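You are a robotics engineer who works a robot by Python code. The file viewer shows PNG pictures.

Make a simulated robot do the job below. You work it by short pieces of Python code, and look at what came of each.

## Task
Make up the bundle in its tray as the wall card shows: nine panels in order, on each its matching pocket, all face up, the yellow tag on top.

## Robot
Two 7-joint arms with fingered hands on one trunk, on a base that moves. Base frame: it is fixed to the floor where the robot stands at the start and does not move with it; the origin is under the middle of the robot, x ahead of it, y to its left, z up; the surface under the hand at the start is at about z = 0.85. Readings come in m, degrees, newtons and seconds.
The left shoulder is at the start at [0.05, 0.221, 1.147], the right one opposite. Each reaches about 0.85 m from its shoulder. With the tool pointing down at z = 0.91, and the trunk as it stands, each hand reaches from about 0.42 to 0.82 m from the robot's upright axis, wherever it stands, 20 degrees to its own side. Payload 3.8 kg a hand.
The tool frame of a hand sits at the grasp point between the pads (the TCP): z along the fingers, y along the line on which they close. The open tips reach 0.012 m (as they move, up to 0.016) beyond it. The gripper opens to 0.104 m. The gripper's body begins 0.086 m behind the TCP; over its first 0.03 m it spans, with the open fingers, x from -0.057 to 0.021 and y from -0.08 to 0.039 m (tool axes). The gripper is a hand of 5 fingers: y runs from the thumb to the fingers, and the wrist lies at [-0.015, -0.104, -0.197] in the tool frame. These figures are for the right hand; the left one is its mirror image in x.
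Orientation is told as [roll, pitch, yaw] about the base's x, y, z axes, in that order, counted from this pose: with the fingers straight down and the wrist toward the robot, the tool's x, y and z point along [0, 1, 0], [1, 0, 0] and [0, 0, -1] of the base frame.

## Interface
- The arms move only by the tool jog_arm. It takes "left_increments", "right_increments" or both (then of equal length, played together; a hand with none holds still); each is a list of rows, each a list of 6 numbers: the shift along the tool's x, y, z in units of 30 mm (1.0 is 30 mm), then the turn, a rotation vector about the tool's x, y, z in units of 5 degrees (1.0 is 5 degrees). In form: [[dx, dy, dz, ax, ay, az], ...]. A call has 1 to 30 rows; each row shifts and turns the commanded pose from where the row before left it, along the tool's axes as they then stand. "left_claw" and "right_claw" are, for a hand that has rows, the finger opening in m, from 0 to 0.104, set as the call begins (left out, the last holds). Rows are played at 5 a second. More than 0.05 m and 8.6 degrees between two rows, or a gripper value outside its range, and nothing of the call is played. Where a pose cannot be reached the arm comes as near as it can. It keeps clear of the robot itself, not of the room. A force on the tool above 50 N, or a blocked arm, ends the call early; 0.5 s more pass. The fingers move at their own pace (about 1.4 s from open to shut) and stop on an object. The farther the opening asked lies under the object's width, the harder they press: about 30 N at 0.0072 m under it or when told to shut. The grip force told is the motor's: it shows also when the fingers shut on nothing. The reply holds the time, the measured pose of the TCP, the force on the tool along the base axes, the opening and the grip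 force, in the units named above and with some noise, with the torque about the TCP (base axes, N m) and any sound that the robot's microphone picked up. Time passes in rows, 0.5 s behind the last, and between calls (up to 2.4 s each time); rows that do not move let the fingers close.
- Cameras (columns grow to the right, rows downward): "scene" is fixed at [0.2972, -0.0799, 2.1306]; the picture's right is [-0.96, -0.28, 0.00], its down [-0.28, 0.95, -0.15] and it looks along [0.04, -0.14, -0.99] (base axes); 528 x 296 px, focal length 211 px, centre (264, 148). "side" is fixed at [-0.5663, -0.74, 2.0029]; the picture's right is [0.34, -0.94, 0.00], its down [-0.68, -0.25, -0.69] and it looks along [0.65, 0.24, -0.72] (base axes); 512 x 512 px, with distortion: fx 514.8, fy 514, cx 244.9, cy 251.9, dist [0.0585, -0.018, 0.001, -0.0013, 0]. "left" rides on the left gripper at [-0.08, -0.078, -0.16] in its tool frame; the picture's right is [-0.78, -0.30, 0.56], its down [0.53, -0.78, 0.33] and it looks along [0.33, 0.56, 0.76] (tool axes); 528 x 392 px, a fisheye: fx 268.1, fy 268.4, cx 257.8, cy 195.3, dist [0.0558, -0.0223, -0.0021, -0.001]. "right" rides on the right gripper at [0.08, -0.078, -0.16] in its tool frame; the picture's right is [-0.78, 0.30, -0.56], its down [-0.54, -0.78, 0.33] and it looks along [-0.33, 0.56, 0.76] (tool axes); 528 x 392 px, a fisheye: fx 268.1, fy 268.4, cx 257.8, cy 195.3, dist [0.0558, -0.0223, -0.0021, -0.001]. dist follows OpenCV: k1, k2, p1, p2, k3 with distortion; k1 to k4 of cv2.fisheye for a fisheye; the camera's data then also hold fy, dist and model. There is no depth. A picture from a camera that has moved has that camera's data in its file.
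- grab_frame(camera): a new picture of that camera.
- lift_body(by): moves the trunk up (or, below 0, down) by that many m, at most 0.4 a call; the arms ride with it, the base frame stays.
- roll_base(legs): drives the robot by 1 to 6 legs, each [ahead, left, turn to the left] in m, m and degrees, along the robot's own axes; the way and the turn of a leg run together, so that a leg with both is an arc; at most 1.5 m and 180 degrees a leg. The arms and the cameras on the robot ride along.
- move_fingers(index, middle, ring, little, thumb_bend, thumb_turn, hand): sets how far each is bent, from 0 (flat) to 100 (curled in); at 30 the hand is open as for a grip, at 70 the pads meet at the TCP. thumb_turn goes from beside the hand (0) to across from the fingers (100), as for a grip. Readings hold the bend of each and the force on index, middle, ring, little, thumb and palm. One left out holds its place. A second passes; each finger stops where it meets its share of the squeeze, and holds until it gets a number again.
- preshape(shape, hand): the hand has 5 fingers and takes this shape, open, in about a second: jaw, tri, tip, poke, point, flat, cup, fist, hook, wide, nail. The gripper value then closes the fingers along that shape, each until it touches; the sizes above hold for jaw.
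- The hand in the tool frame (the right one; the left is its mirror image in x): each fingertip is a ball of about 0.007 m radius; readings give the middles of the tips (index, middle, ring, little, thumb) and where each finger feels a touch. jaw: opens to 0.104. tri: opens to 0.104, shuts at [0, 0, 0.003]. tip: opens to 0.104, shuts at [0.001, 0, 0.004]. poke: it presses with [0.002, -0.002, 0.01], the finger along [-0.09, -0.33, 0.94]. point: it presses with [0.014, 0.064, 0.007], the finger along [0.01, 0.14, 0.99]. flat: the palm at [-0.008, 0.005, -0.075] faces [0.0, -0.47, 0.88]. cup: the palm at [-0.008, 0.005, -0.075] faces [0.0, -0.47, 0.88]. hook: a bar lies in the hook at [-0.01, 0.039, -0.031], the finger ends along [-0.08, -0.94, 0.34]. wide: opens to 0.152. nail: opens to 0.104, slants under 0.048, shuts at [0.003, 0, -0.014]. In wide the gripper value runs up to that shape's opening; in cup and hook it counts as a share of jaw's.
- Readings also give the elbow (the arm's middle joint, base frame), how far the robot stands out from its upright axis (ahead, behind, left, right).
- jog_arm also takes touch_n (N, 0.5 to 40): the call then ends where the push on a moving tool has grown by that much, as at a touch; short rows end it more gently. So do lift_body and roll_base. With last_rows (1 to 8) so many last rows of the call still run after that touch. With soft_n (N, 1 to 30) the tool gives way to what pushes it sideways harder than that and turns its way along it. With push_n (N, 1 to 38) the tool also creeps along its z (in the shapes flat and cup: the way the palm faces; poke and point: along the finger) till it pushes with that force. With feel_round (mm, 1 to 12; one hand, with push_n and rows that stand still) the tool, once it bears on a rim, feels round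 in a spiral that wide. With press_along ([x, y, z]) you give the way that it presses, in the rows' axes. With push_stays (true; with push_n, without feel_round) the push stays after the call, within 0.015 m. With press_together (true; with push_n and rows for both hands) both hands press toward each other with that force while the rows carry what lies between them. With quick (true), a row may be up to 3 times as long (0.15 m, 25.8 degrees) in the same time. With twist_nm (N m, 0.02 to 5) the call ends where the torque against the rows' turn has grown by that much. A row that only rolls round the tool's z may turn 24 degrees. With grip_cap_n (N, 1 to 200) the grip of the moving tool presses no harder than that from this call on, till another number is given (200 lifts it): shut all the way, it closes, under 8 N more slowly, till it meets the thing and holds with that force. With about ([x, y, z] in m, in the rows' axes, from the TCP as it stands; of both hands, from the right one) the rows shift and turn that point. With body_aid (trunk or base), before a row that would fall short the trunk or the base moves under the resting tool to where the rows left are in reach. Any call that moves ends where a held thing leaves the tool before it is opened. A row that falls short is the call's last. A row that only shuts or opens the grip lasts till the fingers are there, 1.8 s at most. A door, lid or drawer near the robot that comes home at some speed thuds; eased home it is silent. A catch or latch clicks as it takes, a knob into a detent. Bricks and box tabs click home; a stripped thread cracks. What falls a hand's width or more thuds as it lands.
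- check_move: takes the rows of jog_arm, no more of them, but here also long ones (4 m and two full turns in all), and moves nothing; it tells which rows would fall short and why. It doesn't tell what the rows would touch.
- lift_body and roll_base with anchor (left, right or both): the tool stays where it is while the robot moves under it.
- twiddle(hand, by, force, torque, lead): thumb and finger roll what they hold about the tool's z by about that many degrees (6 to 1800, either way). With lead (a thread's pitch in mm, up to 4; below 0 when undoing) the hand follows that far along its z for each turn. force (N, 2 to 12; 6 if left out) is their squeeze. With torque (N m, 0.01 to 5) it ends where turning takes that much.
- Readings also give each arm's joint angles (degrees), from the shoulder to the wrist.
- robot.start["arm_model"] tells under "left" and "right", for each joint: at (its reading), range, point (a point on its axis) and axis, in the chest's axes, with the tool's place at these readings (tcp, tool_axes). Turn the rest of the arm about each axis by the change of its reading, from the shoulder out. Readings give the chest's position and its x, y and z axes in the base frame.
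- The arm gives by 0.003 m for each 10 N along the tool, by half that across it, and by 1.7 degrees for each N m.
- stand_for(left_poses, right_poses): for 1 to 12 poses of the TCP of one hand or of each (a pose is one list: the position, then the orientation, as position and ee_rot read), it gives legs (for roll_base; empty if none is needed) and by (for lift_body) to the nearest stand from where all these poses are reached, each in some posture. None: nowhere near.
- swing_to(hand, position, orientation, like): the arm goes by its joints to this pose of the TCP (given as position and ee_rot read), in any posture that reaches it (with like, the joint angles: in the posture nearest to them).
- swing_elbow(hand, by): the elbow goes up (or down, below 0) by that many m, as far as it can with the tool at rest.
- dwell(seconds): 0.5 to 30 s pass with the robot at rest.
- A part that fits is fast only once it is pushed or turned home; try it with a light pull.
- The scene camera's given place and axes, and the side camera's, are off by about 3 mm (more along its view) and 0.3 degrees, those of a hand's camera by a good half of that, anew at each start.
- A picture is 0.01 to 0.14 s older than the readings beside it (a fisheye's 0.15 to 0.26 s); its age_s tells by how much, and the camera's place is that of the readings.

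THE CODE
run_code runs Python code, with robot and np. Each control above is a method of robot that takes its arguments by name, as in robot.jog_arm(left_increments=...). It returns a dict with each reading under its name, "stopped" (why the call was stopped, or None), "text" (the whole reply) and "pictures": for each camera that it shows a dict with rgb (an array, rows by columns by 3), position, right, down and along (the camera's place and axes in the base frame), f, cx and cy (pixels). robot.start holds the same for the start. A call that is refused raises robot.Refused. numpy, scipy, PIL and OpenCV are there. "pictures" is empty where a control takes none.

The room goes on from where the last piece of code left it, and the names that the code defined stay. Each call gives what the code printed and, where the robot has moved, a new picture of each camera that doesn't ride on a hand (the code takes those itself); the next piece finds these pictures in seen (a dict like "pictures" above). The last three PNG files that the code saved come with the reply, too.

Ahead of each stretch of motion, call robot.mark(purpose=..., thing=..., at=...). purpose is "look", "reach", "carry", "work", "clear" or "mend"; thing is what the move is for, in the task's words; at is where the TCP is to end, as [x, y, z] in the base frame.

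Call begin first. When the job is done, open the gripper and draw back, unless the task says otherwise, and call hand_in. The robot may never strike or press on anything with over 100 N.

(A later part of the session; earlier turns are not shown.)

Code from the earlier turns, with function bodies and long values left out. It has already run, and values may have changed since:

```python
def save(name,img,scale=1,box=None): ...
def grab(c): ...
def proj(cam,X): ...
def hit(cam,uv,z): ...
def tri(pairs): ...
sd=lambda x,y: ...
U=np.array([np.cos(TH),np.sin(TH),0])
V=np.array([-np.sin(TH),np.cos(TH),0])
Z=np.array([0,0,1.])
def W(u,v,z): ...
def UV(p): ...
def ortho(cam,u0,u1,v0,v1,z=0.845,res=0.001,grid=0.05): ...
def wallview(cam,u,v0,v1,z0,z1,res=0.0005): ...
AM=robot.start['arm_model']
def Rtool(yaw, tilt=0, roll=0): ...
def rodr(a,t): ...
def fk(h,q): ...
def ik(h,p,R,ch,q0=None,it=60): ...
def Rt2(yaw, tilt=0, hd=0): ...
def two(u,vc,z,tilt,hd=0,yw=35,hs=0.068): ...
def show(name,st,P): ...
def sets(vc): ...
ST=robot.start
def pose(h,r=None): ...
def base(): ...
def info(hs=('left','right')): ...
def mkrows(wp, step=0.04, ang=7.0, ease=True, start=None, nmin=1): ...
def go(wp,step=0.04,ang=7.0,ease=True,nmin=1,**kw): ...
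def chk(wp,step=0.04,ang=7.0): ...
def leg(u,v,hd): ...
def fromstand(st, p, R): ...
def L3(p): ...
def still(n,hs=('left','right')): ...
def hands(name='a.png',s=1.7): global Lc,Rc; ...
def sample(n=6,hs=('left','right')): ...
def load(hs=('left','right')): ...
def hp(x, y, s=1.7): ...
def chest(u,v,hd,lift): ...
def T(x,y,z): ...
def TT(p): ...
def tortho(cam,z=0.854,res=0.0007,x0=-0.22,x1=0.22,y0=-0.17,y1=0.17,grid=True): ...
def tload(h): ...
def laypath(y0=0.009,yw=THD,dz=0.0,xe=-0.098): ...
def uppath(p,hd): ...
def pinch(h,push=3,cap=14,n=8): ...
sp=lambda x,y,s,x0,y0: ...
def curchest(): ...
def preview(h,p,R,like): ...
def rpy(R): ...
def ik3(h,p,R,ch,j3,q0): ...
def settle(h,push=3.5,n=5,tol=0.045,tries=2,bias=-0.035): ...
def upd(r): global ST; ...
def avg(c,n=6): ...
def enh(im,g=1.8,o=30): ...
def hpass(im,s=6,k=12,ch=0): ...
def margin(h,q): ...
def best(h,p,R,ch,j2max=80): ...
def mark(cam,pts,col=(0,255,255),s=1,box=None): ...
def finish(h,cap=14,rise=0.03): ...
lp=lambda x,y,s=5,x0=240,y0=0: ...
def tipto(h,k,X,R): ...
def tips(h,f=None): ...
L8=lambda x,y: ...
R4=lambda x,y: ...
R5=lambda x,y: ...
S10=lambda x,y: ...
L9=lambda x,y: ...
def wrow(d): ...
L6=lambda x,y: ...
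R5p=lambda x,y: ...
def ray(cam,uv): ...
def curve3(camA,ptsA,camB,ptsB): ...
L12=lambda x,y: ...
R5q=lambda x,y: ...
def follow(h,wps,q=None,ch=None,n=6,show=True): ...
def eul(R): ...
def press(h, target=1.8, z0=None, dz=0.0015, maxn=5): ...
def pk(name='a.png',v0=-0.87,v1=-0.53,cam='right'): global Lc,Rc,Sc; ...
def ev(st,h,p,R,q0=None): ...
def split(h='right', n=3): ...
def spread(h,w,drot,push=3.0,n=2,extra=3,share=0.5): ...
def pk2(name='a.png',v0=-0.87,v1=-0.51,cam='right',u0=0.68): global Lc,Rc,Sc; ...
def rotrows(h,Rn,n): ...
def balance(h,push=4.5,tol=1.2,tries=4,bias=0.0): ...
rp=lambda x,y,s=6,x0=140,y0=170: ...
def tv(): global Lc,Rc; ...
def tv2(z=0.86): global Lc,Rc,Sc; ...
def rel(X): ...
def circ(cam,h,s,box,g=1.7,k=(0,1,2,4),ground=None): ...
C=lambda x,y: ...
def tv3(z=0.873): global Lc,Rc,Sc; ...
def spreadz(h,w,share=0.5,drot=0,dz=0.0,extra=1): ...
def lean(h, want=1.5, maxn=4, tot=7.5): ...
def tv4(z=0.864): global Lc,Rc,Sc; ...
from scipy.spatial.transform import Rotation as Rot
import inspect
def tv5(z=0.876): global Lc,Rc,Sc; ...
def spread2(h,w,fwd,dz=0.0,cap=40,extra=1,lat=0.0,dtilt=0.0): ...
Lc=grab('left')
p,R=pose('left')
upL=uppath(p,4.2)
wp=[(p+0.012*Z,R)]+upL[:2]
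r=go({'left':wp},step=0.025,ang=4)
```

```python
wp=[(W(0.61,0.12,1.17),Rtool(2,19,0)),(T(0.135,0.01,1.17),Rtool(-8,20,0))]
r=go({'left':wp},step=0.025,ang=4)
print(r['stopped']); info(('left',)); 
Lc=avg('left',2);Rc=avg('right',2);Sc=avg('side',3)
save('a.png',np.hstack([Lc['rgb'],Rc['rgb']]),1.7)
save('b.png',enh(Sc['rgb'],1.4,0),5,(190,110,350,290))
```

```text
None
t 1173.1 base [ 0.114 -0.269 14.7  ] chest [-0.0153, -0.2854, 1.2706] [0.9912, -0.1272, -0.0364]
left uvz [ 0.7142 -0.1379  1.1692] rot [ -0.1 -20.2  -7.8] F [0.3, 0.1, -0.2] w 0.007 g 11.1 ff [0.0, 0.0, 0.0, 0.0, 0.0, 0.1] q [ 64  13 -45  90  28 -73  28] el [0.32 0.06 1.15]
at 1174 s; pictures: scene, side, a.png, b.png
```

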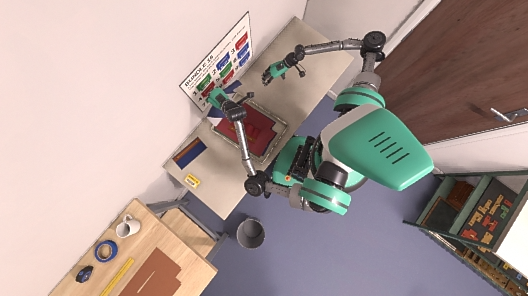

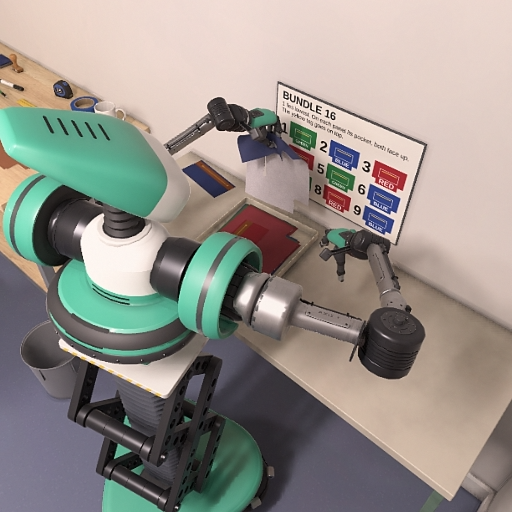

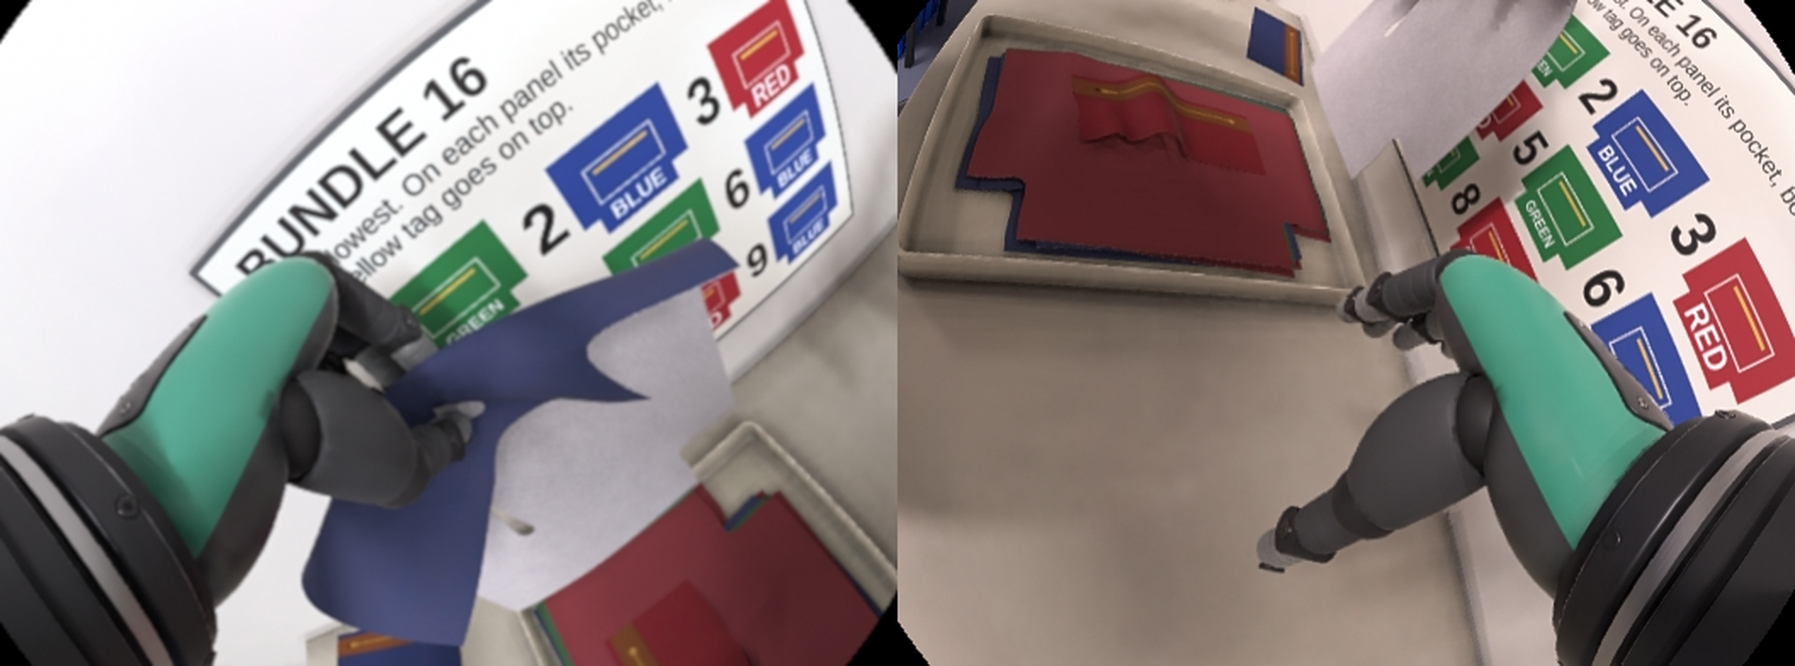

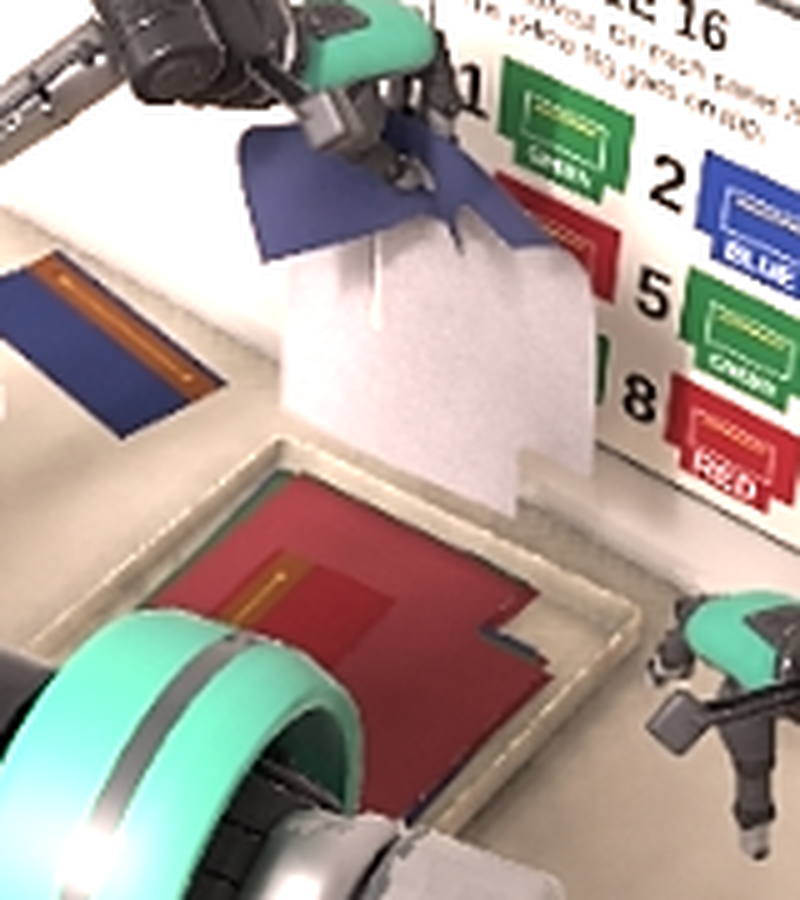

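```python
A=tri([hp(517,612),hp(1312,72),sp(280,405,5,190,110)]); print(TT(A[0]),A[1])
B=tri([hp(697,482),hp(1353,181),sp(515,516,5,190,110)]); print(TT(B[0]),B[1],np.linalg.norm(A[0]-B[0]))
print(TT(pose('left')[0]))
d=TT(B[0])-TT(A[0]); print('heading',np.degrees(np.arctan2(d[0],-d[1])))
N1=tri([hp(462,643),sp(263,261,5,190,110)]); N2=tri([hp(652,398),sp(462,250,5,190,110)]); print('near corners',TT(N1[0]),TT(N2[0]))
```

```text
[0.15562736 0.12111469 0.9287684 ] [array([-1.5, -3.8]), array([-2.5, -2. ]), array([0.5, 0.9])]
[ 0.14875368 -0.06537666  0.93773941] [array([-1. , -1.5]), array([ 0.6, -1.5]), array([-0.2,  1.3])] 0.18683348987548448
[0.13527389 0.00926472 1.1692    ]
heading -2.110847098627495
near corners [0.06597205 0.06478041 1.12335338] [ 0.0781403  -0.05713055  1.1760134 ]
at 1174 s; pictures: none, as the robot has not moved
```

```python
robot.mark(purpose="carry",thing="blue panel 9 into the tray",at=list(map(float,T(-0.051,0.004,0.893))))
wp=[(T(0.149,0.004,1.135),Rtool(-4.5,20,0)),(T(0.149,0.004,1.11),Rtool(-4.5,20,0)),(T(0.146,0.004,1.094),Rtool(-4.5,20,0)),(T(0.112,0.004,1.06),Rtool(-3,17,0)),(T(0.064,0.003,1.02),Rtool(-1,13,0)),(T(0.012,0.002,0.982),Rtool(1,6,0))]
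r=go({'left':wp},step=0.016,ang=3)
print(r['stopped']); info(('left',)); print(TT(pose('left')[0]))
def tv6(z=0.876):
    global Lc,Rc,Sc
    Lc=avg('left',2);Rc=avg('right',2);Sc=avg('side',2)
    save('a.png',enh(Rc['rgb'],1.9,0),4.5,(0,0,300,200))
    save('b.png',enh(np.hstack([tortho(Sc,z),tortho(Lc,z),tortho(Rc,z)]),1.7,0),1.2)
tv6(0.873)
```

```text
None
t 1178.2 base [ 0.114 -0.269 14.7  ] chest [-0.0162, -0.2853, 1.2699] [0.9912, -0.1273, -0.0369]
left uvz [ 0.5903 -0.1516  0.982 ] rot [ 0.4 -5.6  0.8] F [0.3, 0.5, -0.7] w 0.007 g 10.9 ff [0.0, 0.1, 0.0, 0.1, 0.0, 0.0] q [ 42  20 -53 108  15 -83  44] el [0.24 0.08 1.06]
[0.01070473 0.0046446  0.982     ]
at 1178 s; pictures: scene, side, a.png, b.png
```

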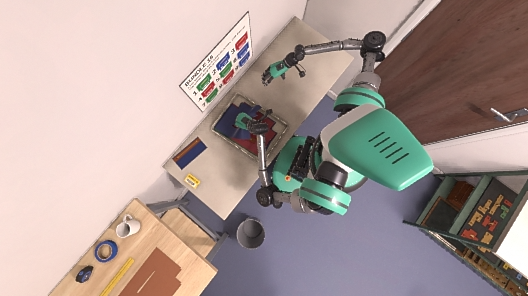

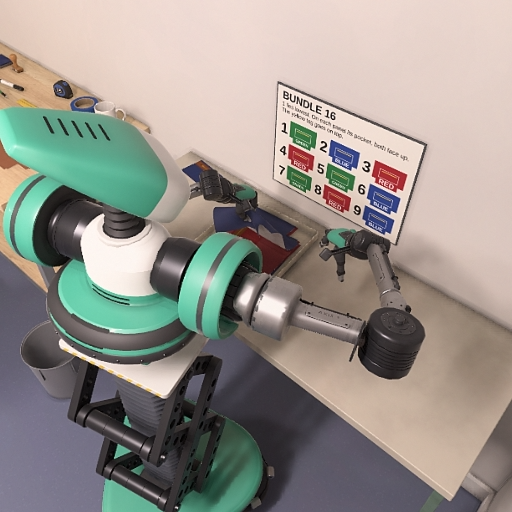

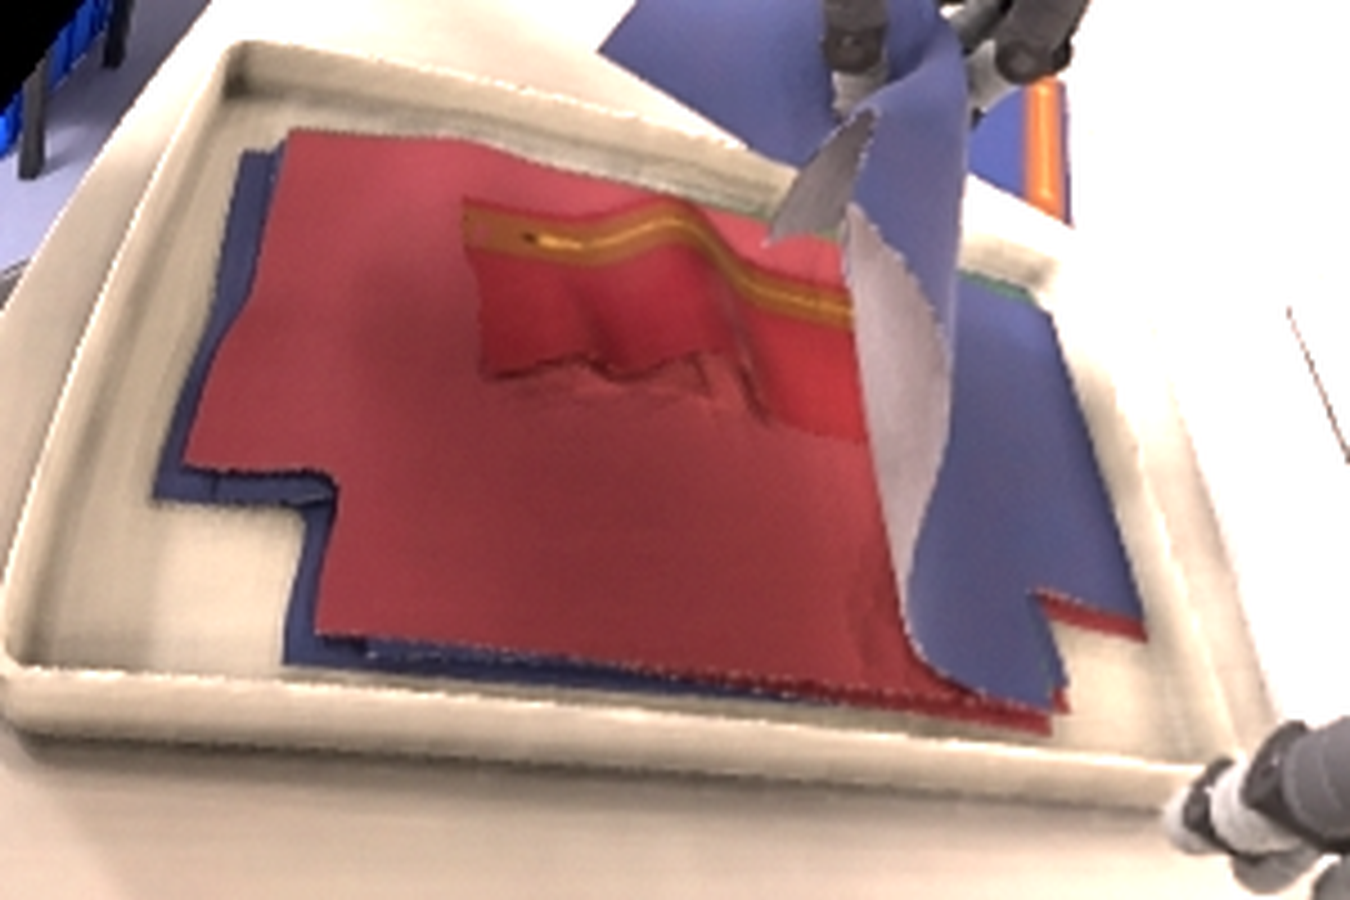

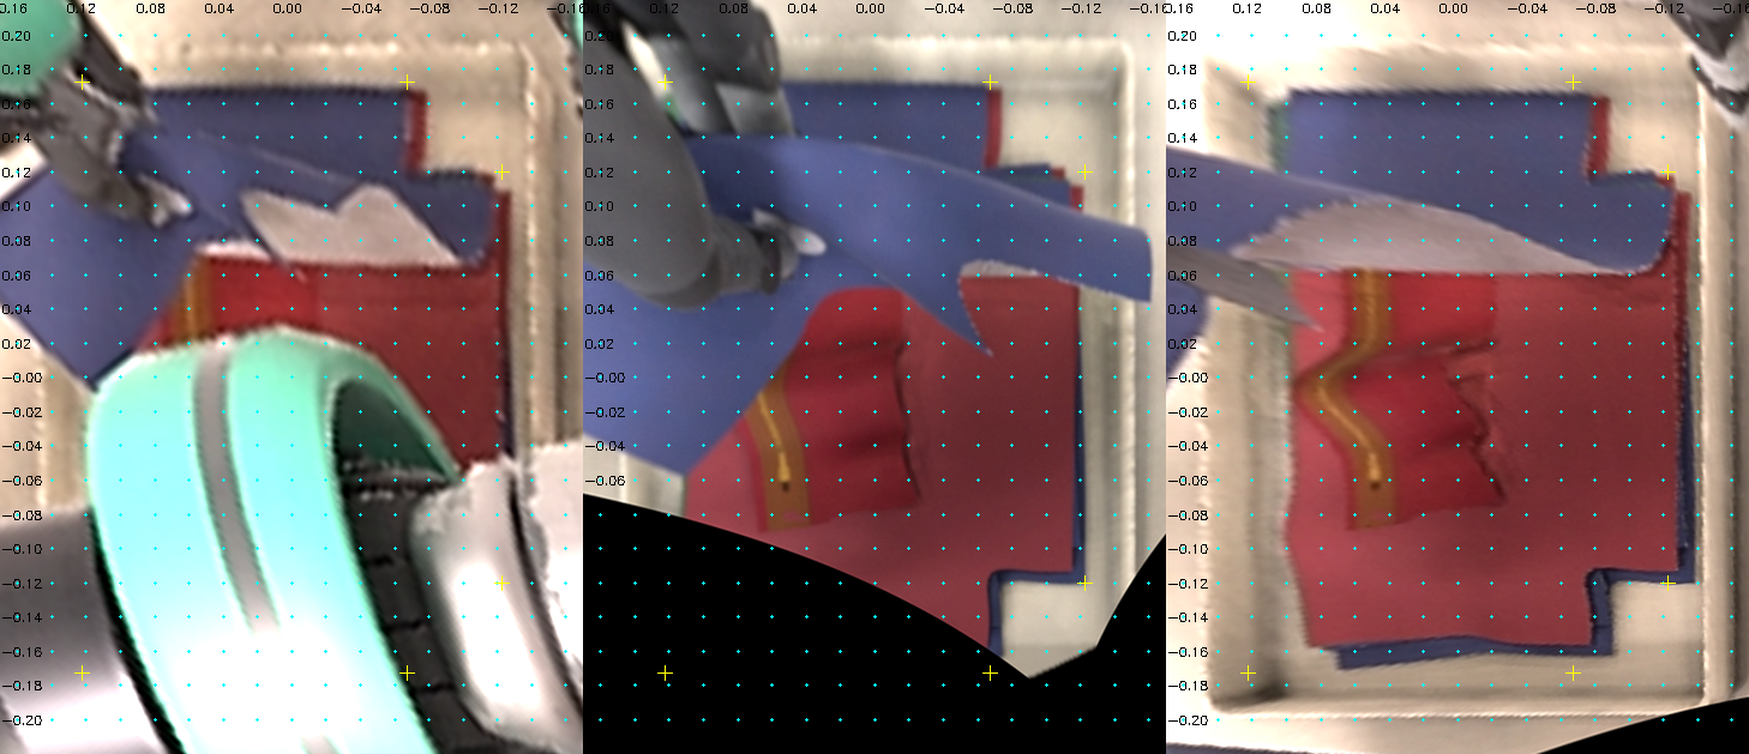

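```python
wp=[(T(-0.037,0.001,0.948),Rtool(3,-3,0)),(T(-0.054,0.001,0.927),Rtool(4,-6,0)),(T(-0.054,0.001,0.909),Rtool(4,-3,0)),(T(-0.051,0.001,0.894),Rtool(4,0.5,0))]
r=go({'left':wp},step=0.012,ang=3)
print(r['stopped']); info(('left',)); print(TT(pose('left')[0])); tv6(0.876)
```

```text
None
t 1181.2 base [ 0.114 -0.269 14.7  ] chest [-0.0162, -0.2853, 1.2697] [0.9912, -0.1273, -0.037]
left uvz [ 0.5307 -0.1603  0.8943] rot [-0.3 -0.3  3.9] F [-0.7, 0.0, 0.4] w 0.0064 g 11.1 ff [0.1, 0.0, 0.0, 0.0, 0.0, 0.1] q [ 32  23 -59 110   9 -81  52] el [0.2  0.08 1.04]
[-4.94128233e-02  3.57429900e-04  8.94300000e-01]
at 1181 s; pictures: scene, side, a.png, b.png
```

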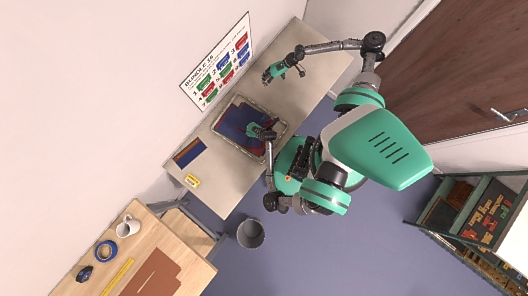

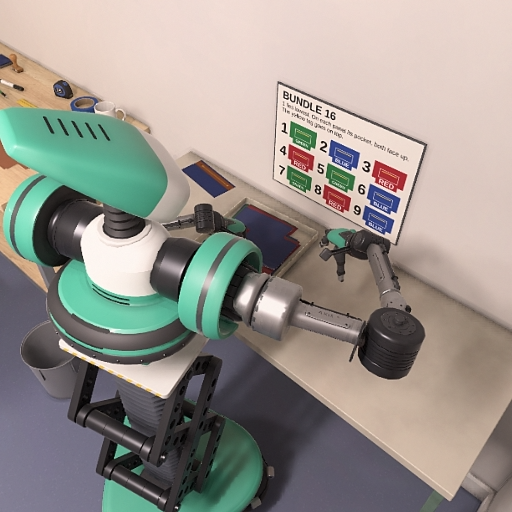

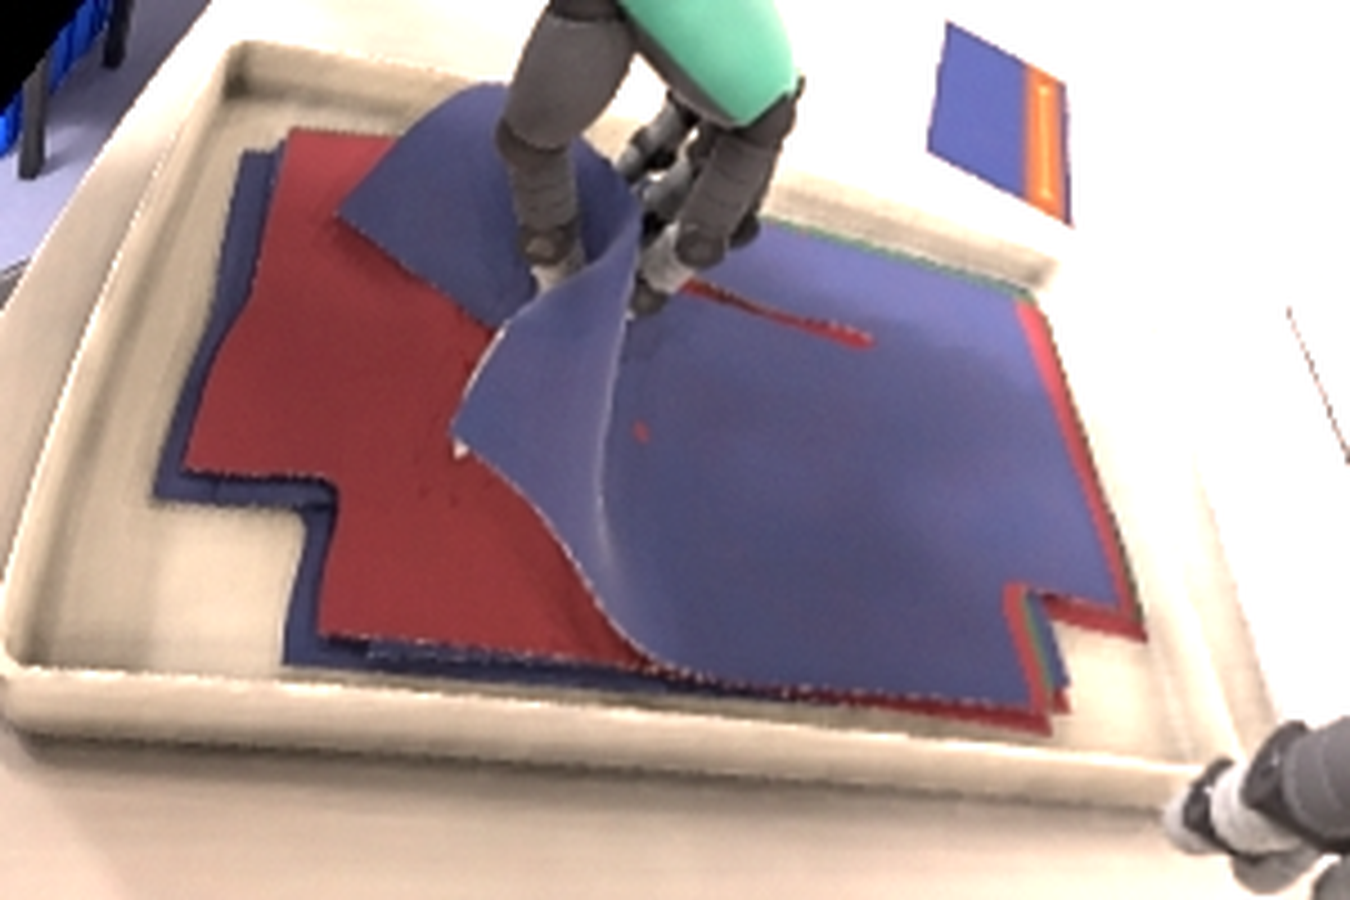

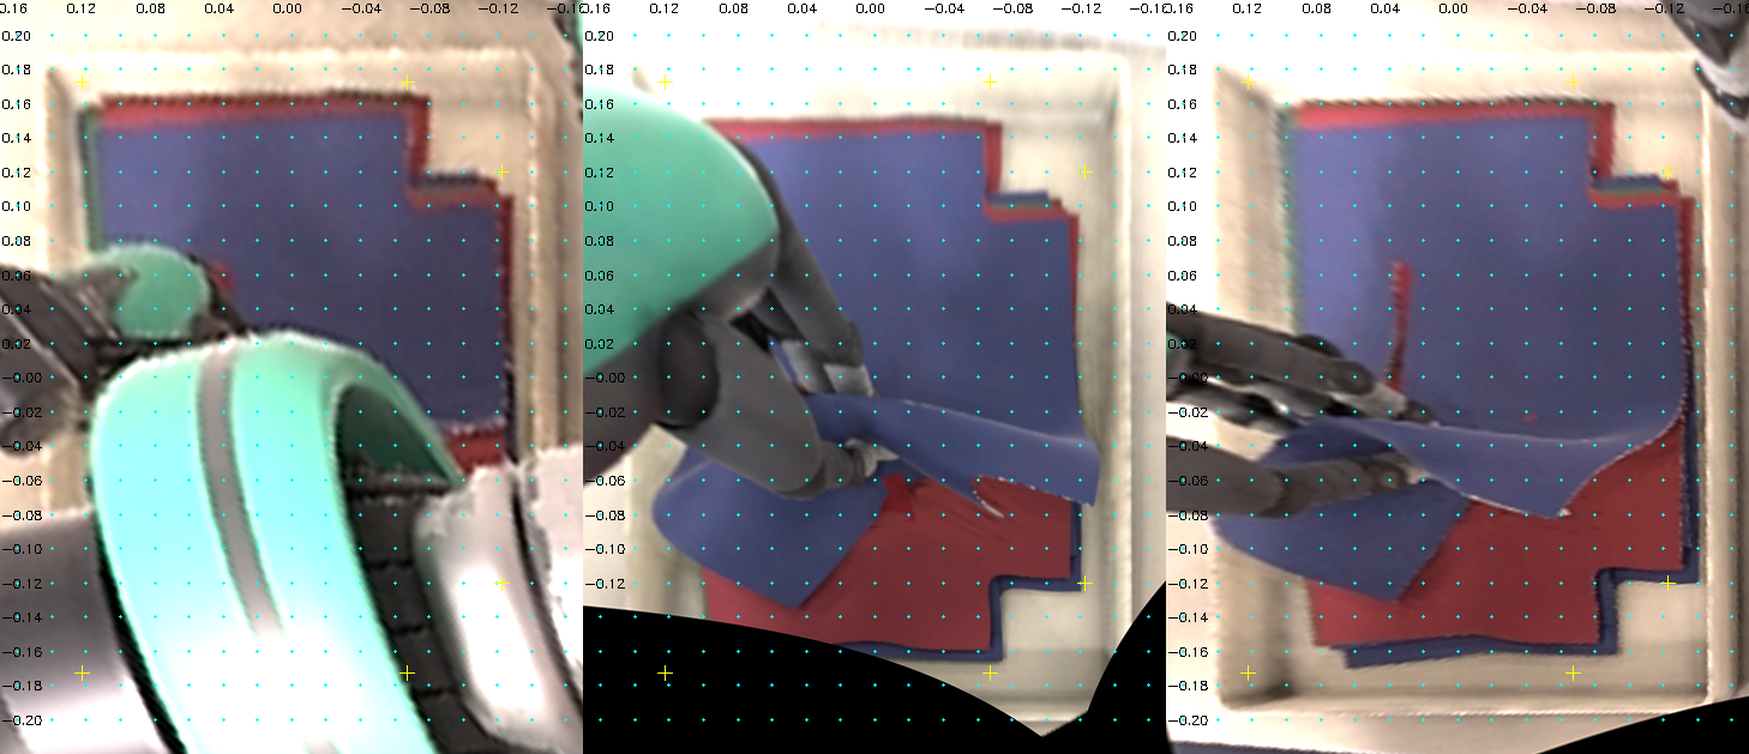

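```python
press('left',2.2,z0=0.882)
split('left')
robot.mark(purpose="work",thing="spread blue panel 9 flat",at=list(map(float,T(-0.086,0.0,0.878))))
r=upd(robot.jog_arm(left_increments=[[0,-0.037/6/0.03,0,-0.055,0,0]]*6,left_claw=0.104,push_n=2.2,grip_cap_n=40))
print(r['stopped']); split('left'); print(TT(pose('left')[0])); info(('left',)); tv6(0.877)
```

```text
press z 0.8831 F 0.12 tx -0.028
  press z 0.8800 F 0.66 tx -0.016
  press z 0.8796 F 0.16 tx -0.006
  press z 0.8774 F 2.75 tx -0.041
  F 2.75 tx -0.041 thumb -0.77 fingers 3.52 Fuv [-0.33  0.36] w 0.0064 tips [[np.float64(0.5403), np.float64(-0.1489), np.float64(0.8746)], [np.float64(0.5335), np.float64(-0.1338), np.float64(0.8777)], [np.float64(0.5253), np.float64(-0.1623), np.float64(0.8767)]]
None
  F 1.30 tx -0.066 thumb 0.09 fingers 1.21 Fuv [0.37 0.15] w 0.0972 tips [[np.float64(0.5522), np.float64(-0.1482), np.float64(0.8737)], [np.float64(0.5514), np.float64(-0.1324), np.float64(0.8778)], [np.float64(0.4338), np.float64(-0.1675), np.float64(0.8695)]]
[-8.66696222e-02 -1.81953421e-04  8.74800000e-01]
t 1187.6 base [ 0.114 -0.269 14.7  ] chest [-0.0162, -0.2853, 1.2697] [0.9912, -0.1273, -0.037]
left uvz [ 0.4936 -0.1635  0.8748] rot [ 0.  -2.3  3.9] F [0.4, 0.0, 1.3] w 0.0972 g 0.1 ff [0.1, 0.1, 0.0, 0.0, 0.1, 0.0] q [ 26  27 -61 116   2 -79  56] el [0.17 0.09 1.03]
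at 1188 s; pictures: scene, side, a.png, b.png
```

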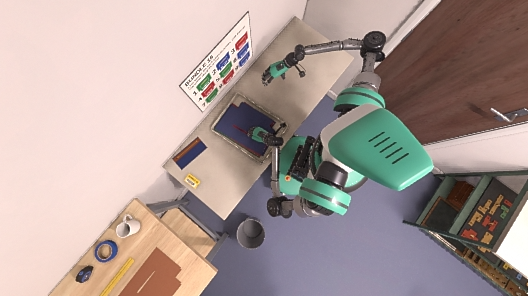

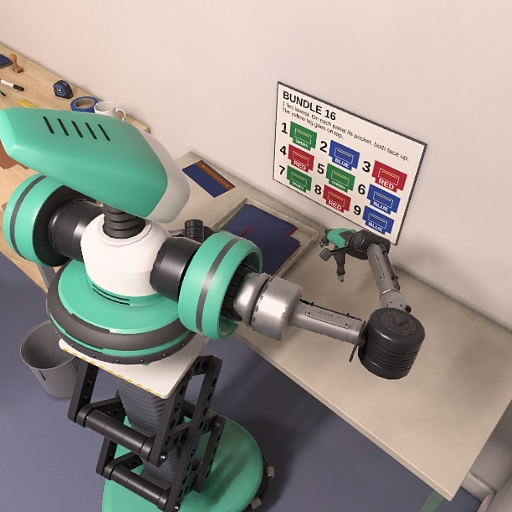

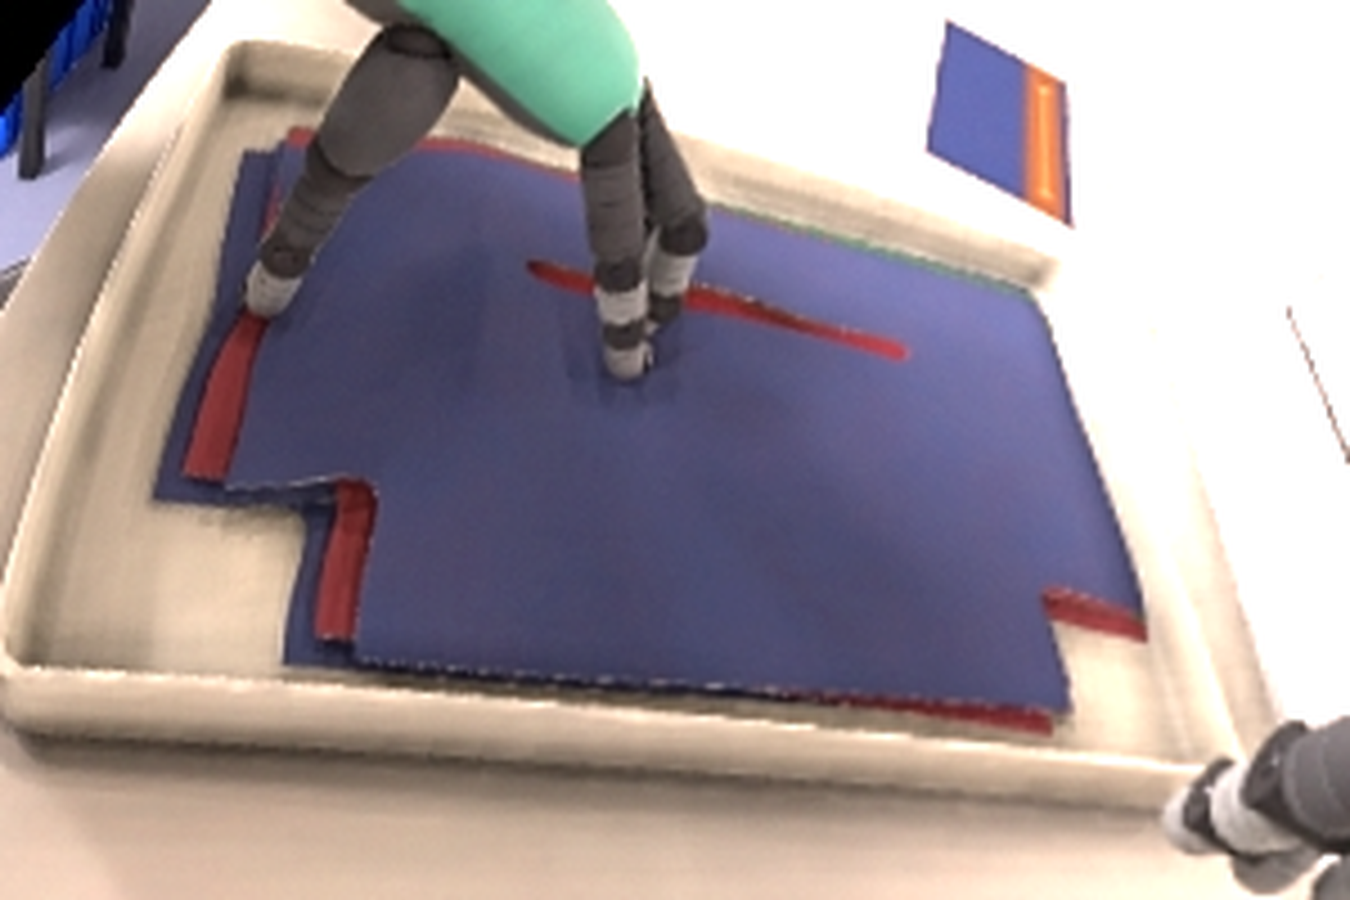

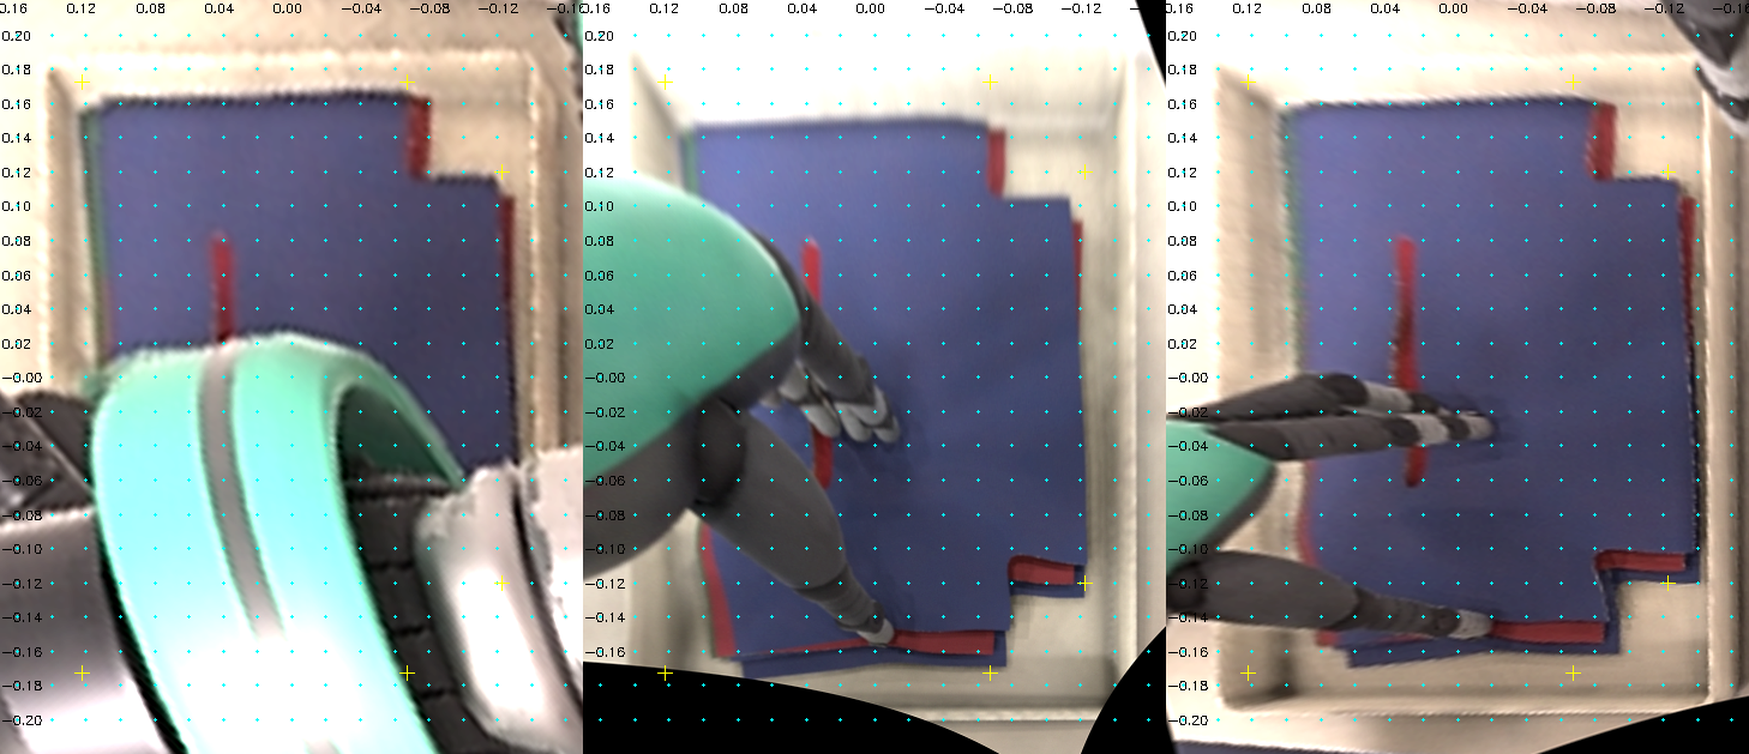

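```python
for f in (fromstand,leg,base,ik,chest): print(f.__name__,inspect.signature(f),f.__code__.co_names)
def P6(p,R):
    # position + ee_rot as the robot reads it
    R0=np.array([[0,1,0],[1,0,0],[0,0,-1.]]).T
    e=Rot.from_matrix(R@R0.T).as_euler('xyz',degrees=True)
    return [*map(float,p),*map(float,e)]
print(P6(*pose('left')), ST['left_position'] if 'left_position' in ST else [k for k in ST if 'left' in k])
```

```text
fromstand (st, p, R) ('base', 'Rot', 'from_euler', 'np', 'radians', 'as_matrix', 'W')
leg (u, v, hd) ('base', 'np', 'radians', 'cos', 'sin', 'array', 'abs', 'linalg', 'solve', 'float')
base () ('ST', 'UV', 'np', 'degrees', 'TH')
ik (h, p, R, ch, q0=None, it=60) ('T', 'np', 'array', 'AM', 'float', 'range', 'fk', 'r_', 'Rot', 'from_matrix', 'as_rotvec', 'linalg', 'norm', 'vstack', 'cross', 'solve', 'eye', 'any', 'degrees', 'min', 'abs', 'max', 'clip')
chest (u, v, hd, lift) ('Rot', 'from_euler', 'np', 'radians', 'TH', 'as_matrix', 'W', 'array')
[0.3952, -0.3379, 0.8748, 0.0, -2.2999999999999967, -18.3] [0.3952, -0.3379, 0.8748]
at 1188 s; pictures: none, as the robot has not moved
```

```python
print(ST['left_ee_rot'])
pk=W(0.765,0.218,0.862); Rk=Rtool(-94,1.0,4)
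print(np.round(Rk,3), 'wrist',UV(pk+Rk@np.array([0.015,-0.104,-0.197])).round(3))
Rk2=Rtool(-94,1.0,-4); print('wrist roll-4',UV(pk+Rk2@np.array([0.015,-0.104,-0.197])).round(3))
ptag=W(0.642,0.31,0.858)
poses=[P6(pk,Rk),P6(pk+0.1*Z-0.02*U,Rk),P6(T(0.04,0.01,1.0),Rtool(8,10,0)),P6(T(-0.065,0.005,0.925),Rtool(8,-17,0)),P6(T(-0.065,0.005,0.88),Rtool(8,2,0)),P6(ptag,Rtool(-90,0,0)),P6(T(0.06,0.0,0.885),Rtool(0,0,0))]
r=robot.stand_for(left_poses=poses); print(r['text'])
```

```text
[0.0, -2.3, -18.3]
[[ 0.896 -0.441  0.055]
 [-0.439 -0.897 -0.046]
 [ 0.07   0.017 -0.997]] wrist [0.774 0.325 1.058]
wrist roll-4 [0.801 0.323 1.056]
legs: [[0.15, 0.225, 0.0], [0.0, 0.0, -30.0]]
by: -0.2
at 1190 s; pictures: scene, side
```

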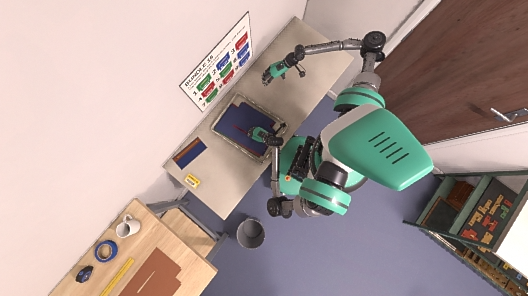

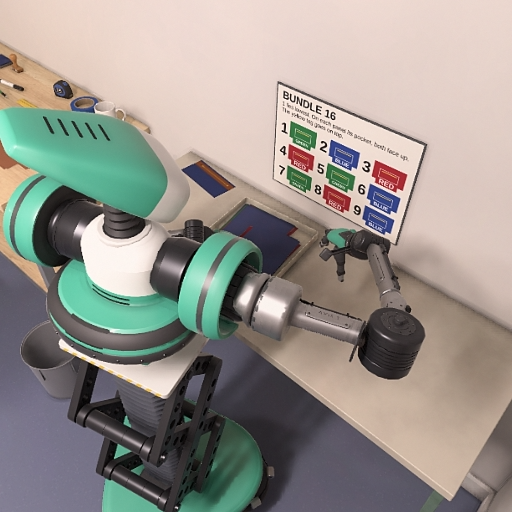

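```python
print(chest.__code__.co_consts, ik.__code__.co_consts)
print([ (j['range']) for j in (AM['left']['joints'] if 'joints' in AM['left'] else [])] or AM['left'].keys())
q0=np.array(ST['left_joint_angles']) if 'left_joint_angles' in ST else None
print([k for k in ST if 'left' in k])
ch=chest(0.135,-0.04,-11,0.06)
res=ik('left',pk,Rk,ch); print(res)
```

```text
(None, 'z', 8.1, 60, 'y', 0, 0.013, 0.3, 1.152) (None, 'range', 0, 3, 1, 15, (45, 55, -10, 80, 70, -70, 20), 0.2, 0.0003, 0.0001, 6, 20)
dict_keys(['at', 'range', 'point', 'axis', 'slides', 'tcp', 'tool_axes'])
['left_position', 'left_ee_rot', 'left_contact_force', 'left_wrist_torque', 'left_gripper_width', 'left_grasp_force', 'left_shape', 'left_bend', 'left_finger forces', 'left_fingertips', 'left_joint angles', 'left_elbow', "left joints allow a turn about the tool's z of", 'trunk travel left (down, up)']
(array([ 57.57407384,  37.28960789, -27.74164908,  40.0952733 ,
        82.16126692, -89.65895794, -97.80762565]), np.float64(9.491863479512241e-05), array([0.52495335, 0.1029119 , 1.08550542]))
at 1190 s; pictures: none, as the robot has not moved
```

```python
print(np.round(AM['left']['range'],0).tolist())
PS={'pk':(pk,Rk),'up':(pk+0.1*Z-0.03*U,Rtool(-85,4,4)),'hang':(T(0.04,0.01,1.0),Rtool(10,10,3)),'back':(T(-0.065,0.005,0.925),Rtool(10,-17,3)),'down':(T(-0.065,0.005,0.88),Rtool(10,2,3)),'tag':(ptag,Rtool(-88,0,0)),'tagput':(T(0.06,0.0,0.885),Rtool(0,0,0))}
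for st in [(0.135,-0.04,-11,0.06),(0.135,-0.04,-11,0.118),(0.13,-0.10,-11,0.06),(0.13,-0.04,-18,0.118)]:
    ch=chest(*st); print(st); q=None
    for k,(p_,R_) in PS.items():
        q,e,el=ik('left',p_,R_,ch)
        print('  ',k,np.round(q).astype(int),round(e,4),UV(el).round(2))
```

```text
[[-66.0, 170.0], [-23.0, 147.0], [-147.0, 147.0], [2.0, 144.0], [-164.0, 164.0], [-115.0, 115.0], [-172.0, 172.0]]
(0.135, -0.04, -11, 0.06)
   pk [ 58  37 -28  40  82 -90 -98] 0.0001 [0.45 0.29 1.09]
   up [ 47  49 -19  69  90 -91 -73] 0.0001 [0.4  0.35 1.08]
   hang [  76   14  -78  103   26 -112   91] 0.0 [0.49 0.16 1.12]
   back [  68   14  -76  105   46 -110   99] 0.0001 [0.48 0.16 1.08]
   down [  26   -1  -58  108  -23 -112   67] 0.0 [0.32 0.12 0.94]
   tag [ 19  58  -6  75  95 -89 -86] 0.0 [0.32 0.4  1.06]
   tagput [ 49  12 -60  95   9 -94  68] 0.0001 [0.43 0.17 1.01]
(0.135, -0.04, -11, 0.118)
   pk [  62   28  -30   15   79  -82 -112] 0.0087 [0.46 0.25 1.16]
   up [ 44  44 -22  59  87 -87 -81] 0.0 [0.4  0.33 1.13]
   hang [  50    9  -64   98    0 -107   76] 0.0 [0.42 0.15 1.09]
   back [  44    9  -63   98   22 -110   83] 0.0 [0.4  0.15 1.06]
   down [  32    7  -68   99   -9 -105   82] 0.0 [0.35 0.15 1.02]
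   tag [ 22  52 -13  62  90 -86 -94] 0.0001 [0.33 0.38 1.11]
   tagput [ 41  10 -59  85   5 -84  67] 0.0002 [0.39 0.16 1.06]
(0.13, -0.1, -11, 0.06)
   pk [  70   35  -30   15   78  -92 -114] 0.0021 [0.47 0.22 1.13]
   up [ 51  51 -18  59  90 -95 -82] 0.0 [0.4 0.3 1.1]
   hang [  72   25  -74  113   24 -112   88] 0.0 [0.48 0.16 1.11]
   back [  65   26  -73  115   47 -109   97] 0.0 [0.47 0.16 1.08]
   down [  23   10  -55  118  -18 -112   66] 0.0 [0.32 0.12 0.94]
   tag [ 25  59  -8  62  94 -94 -96] 0.0002 [0.33 0.34 1.08]
   tagput [ 44  22 -55 104  11 -93  65] 0.0 [0.41 0.16 1.01]
(0.13, -0.04, -18, 0.118)
   pk [  54   38  -25   24   82  -85 -109] 0.0001 [0.46 0.26 1.15]
   up [ 32  53 -12  66  91 -85 -79] 0.0002 [0.4  0.35 1.13]
   hang [  48   16  -60  103    0 -110   77] 0.0 [0.44 0.15 1.08]
   back [  45   17  -62  103   27 -110   89] 0.0002 [0.43 0.16 1.07]
   down [  30   12  -65  103   -8 -107   85] 0.0003 [0.37 0.15 1.02]
   tag [  6  57   0  68  95 -83 -94] 0.0001 [0.33 0.38 1.11]
   tagput [ 38  17 -55  91   5 -86  69] 0.0001 [0.41 0.17 1.05]
at 1190 s; pictures: none, as the robot has not moved
```

```python
p,R=pose('left')
robot.mark(purpose="reach",thing="blue pocket for panel 9",at=list(map(float,pk)))
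r=go({'left':[(p+0.03*Z,R),(p+0.085*Z+0.05*U+0.05*V,Rtool(-8,3,0))]},step=0.025)
print(r['stopped'])
if r['stopped'] is None:
    S4=(0.131,-0.038,-17)
    lg=leg(*S4); print(lg)
    r=upd(robot.roll_base(legs=[lg],anchor='right')); print(r['stopped'])
info(); tv6(0.877)
```

```text
None
[0.012315992971302397, 0.23425727624106787, -31.7]
None
t 1197.3 base [  0.127  -0.039 -16.6  ] chest [0.089, -0.0708, 1.2693] [0.778, -0.6272, -0.0372]
left uvz [ 0.5743 -0.1326  0.9595] rot [ -0.3  -3.  -39.4] F [0.8, 0.0, -0.3] w 0.1021 g 0.0 ff [0.0, 0.0, 0.1, 0.0, 0.0, 0.0] q [ 35  32 -50 117  25 -76  36] el [0.4  0.25 1.06]
right uvz [ 0.6111 -0.4435  0.9884] rot [ 0.3 -7.7 59.8] F [1.4, -0.4, 0.2] w 0.1029 g 0.1 ff [0.0, 0.0, 0.0, 0.0, 0.2, 0.0] q [ 60  40 -45  57 100 -80 -72] el [ 0.24 -0.48  1.16]
at 1197 s; pictures: scene, side, a.png, b.png
```

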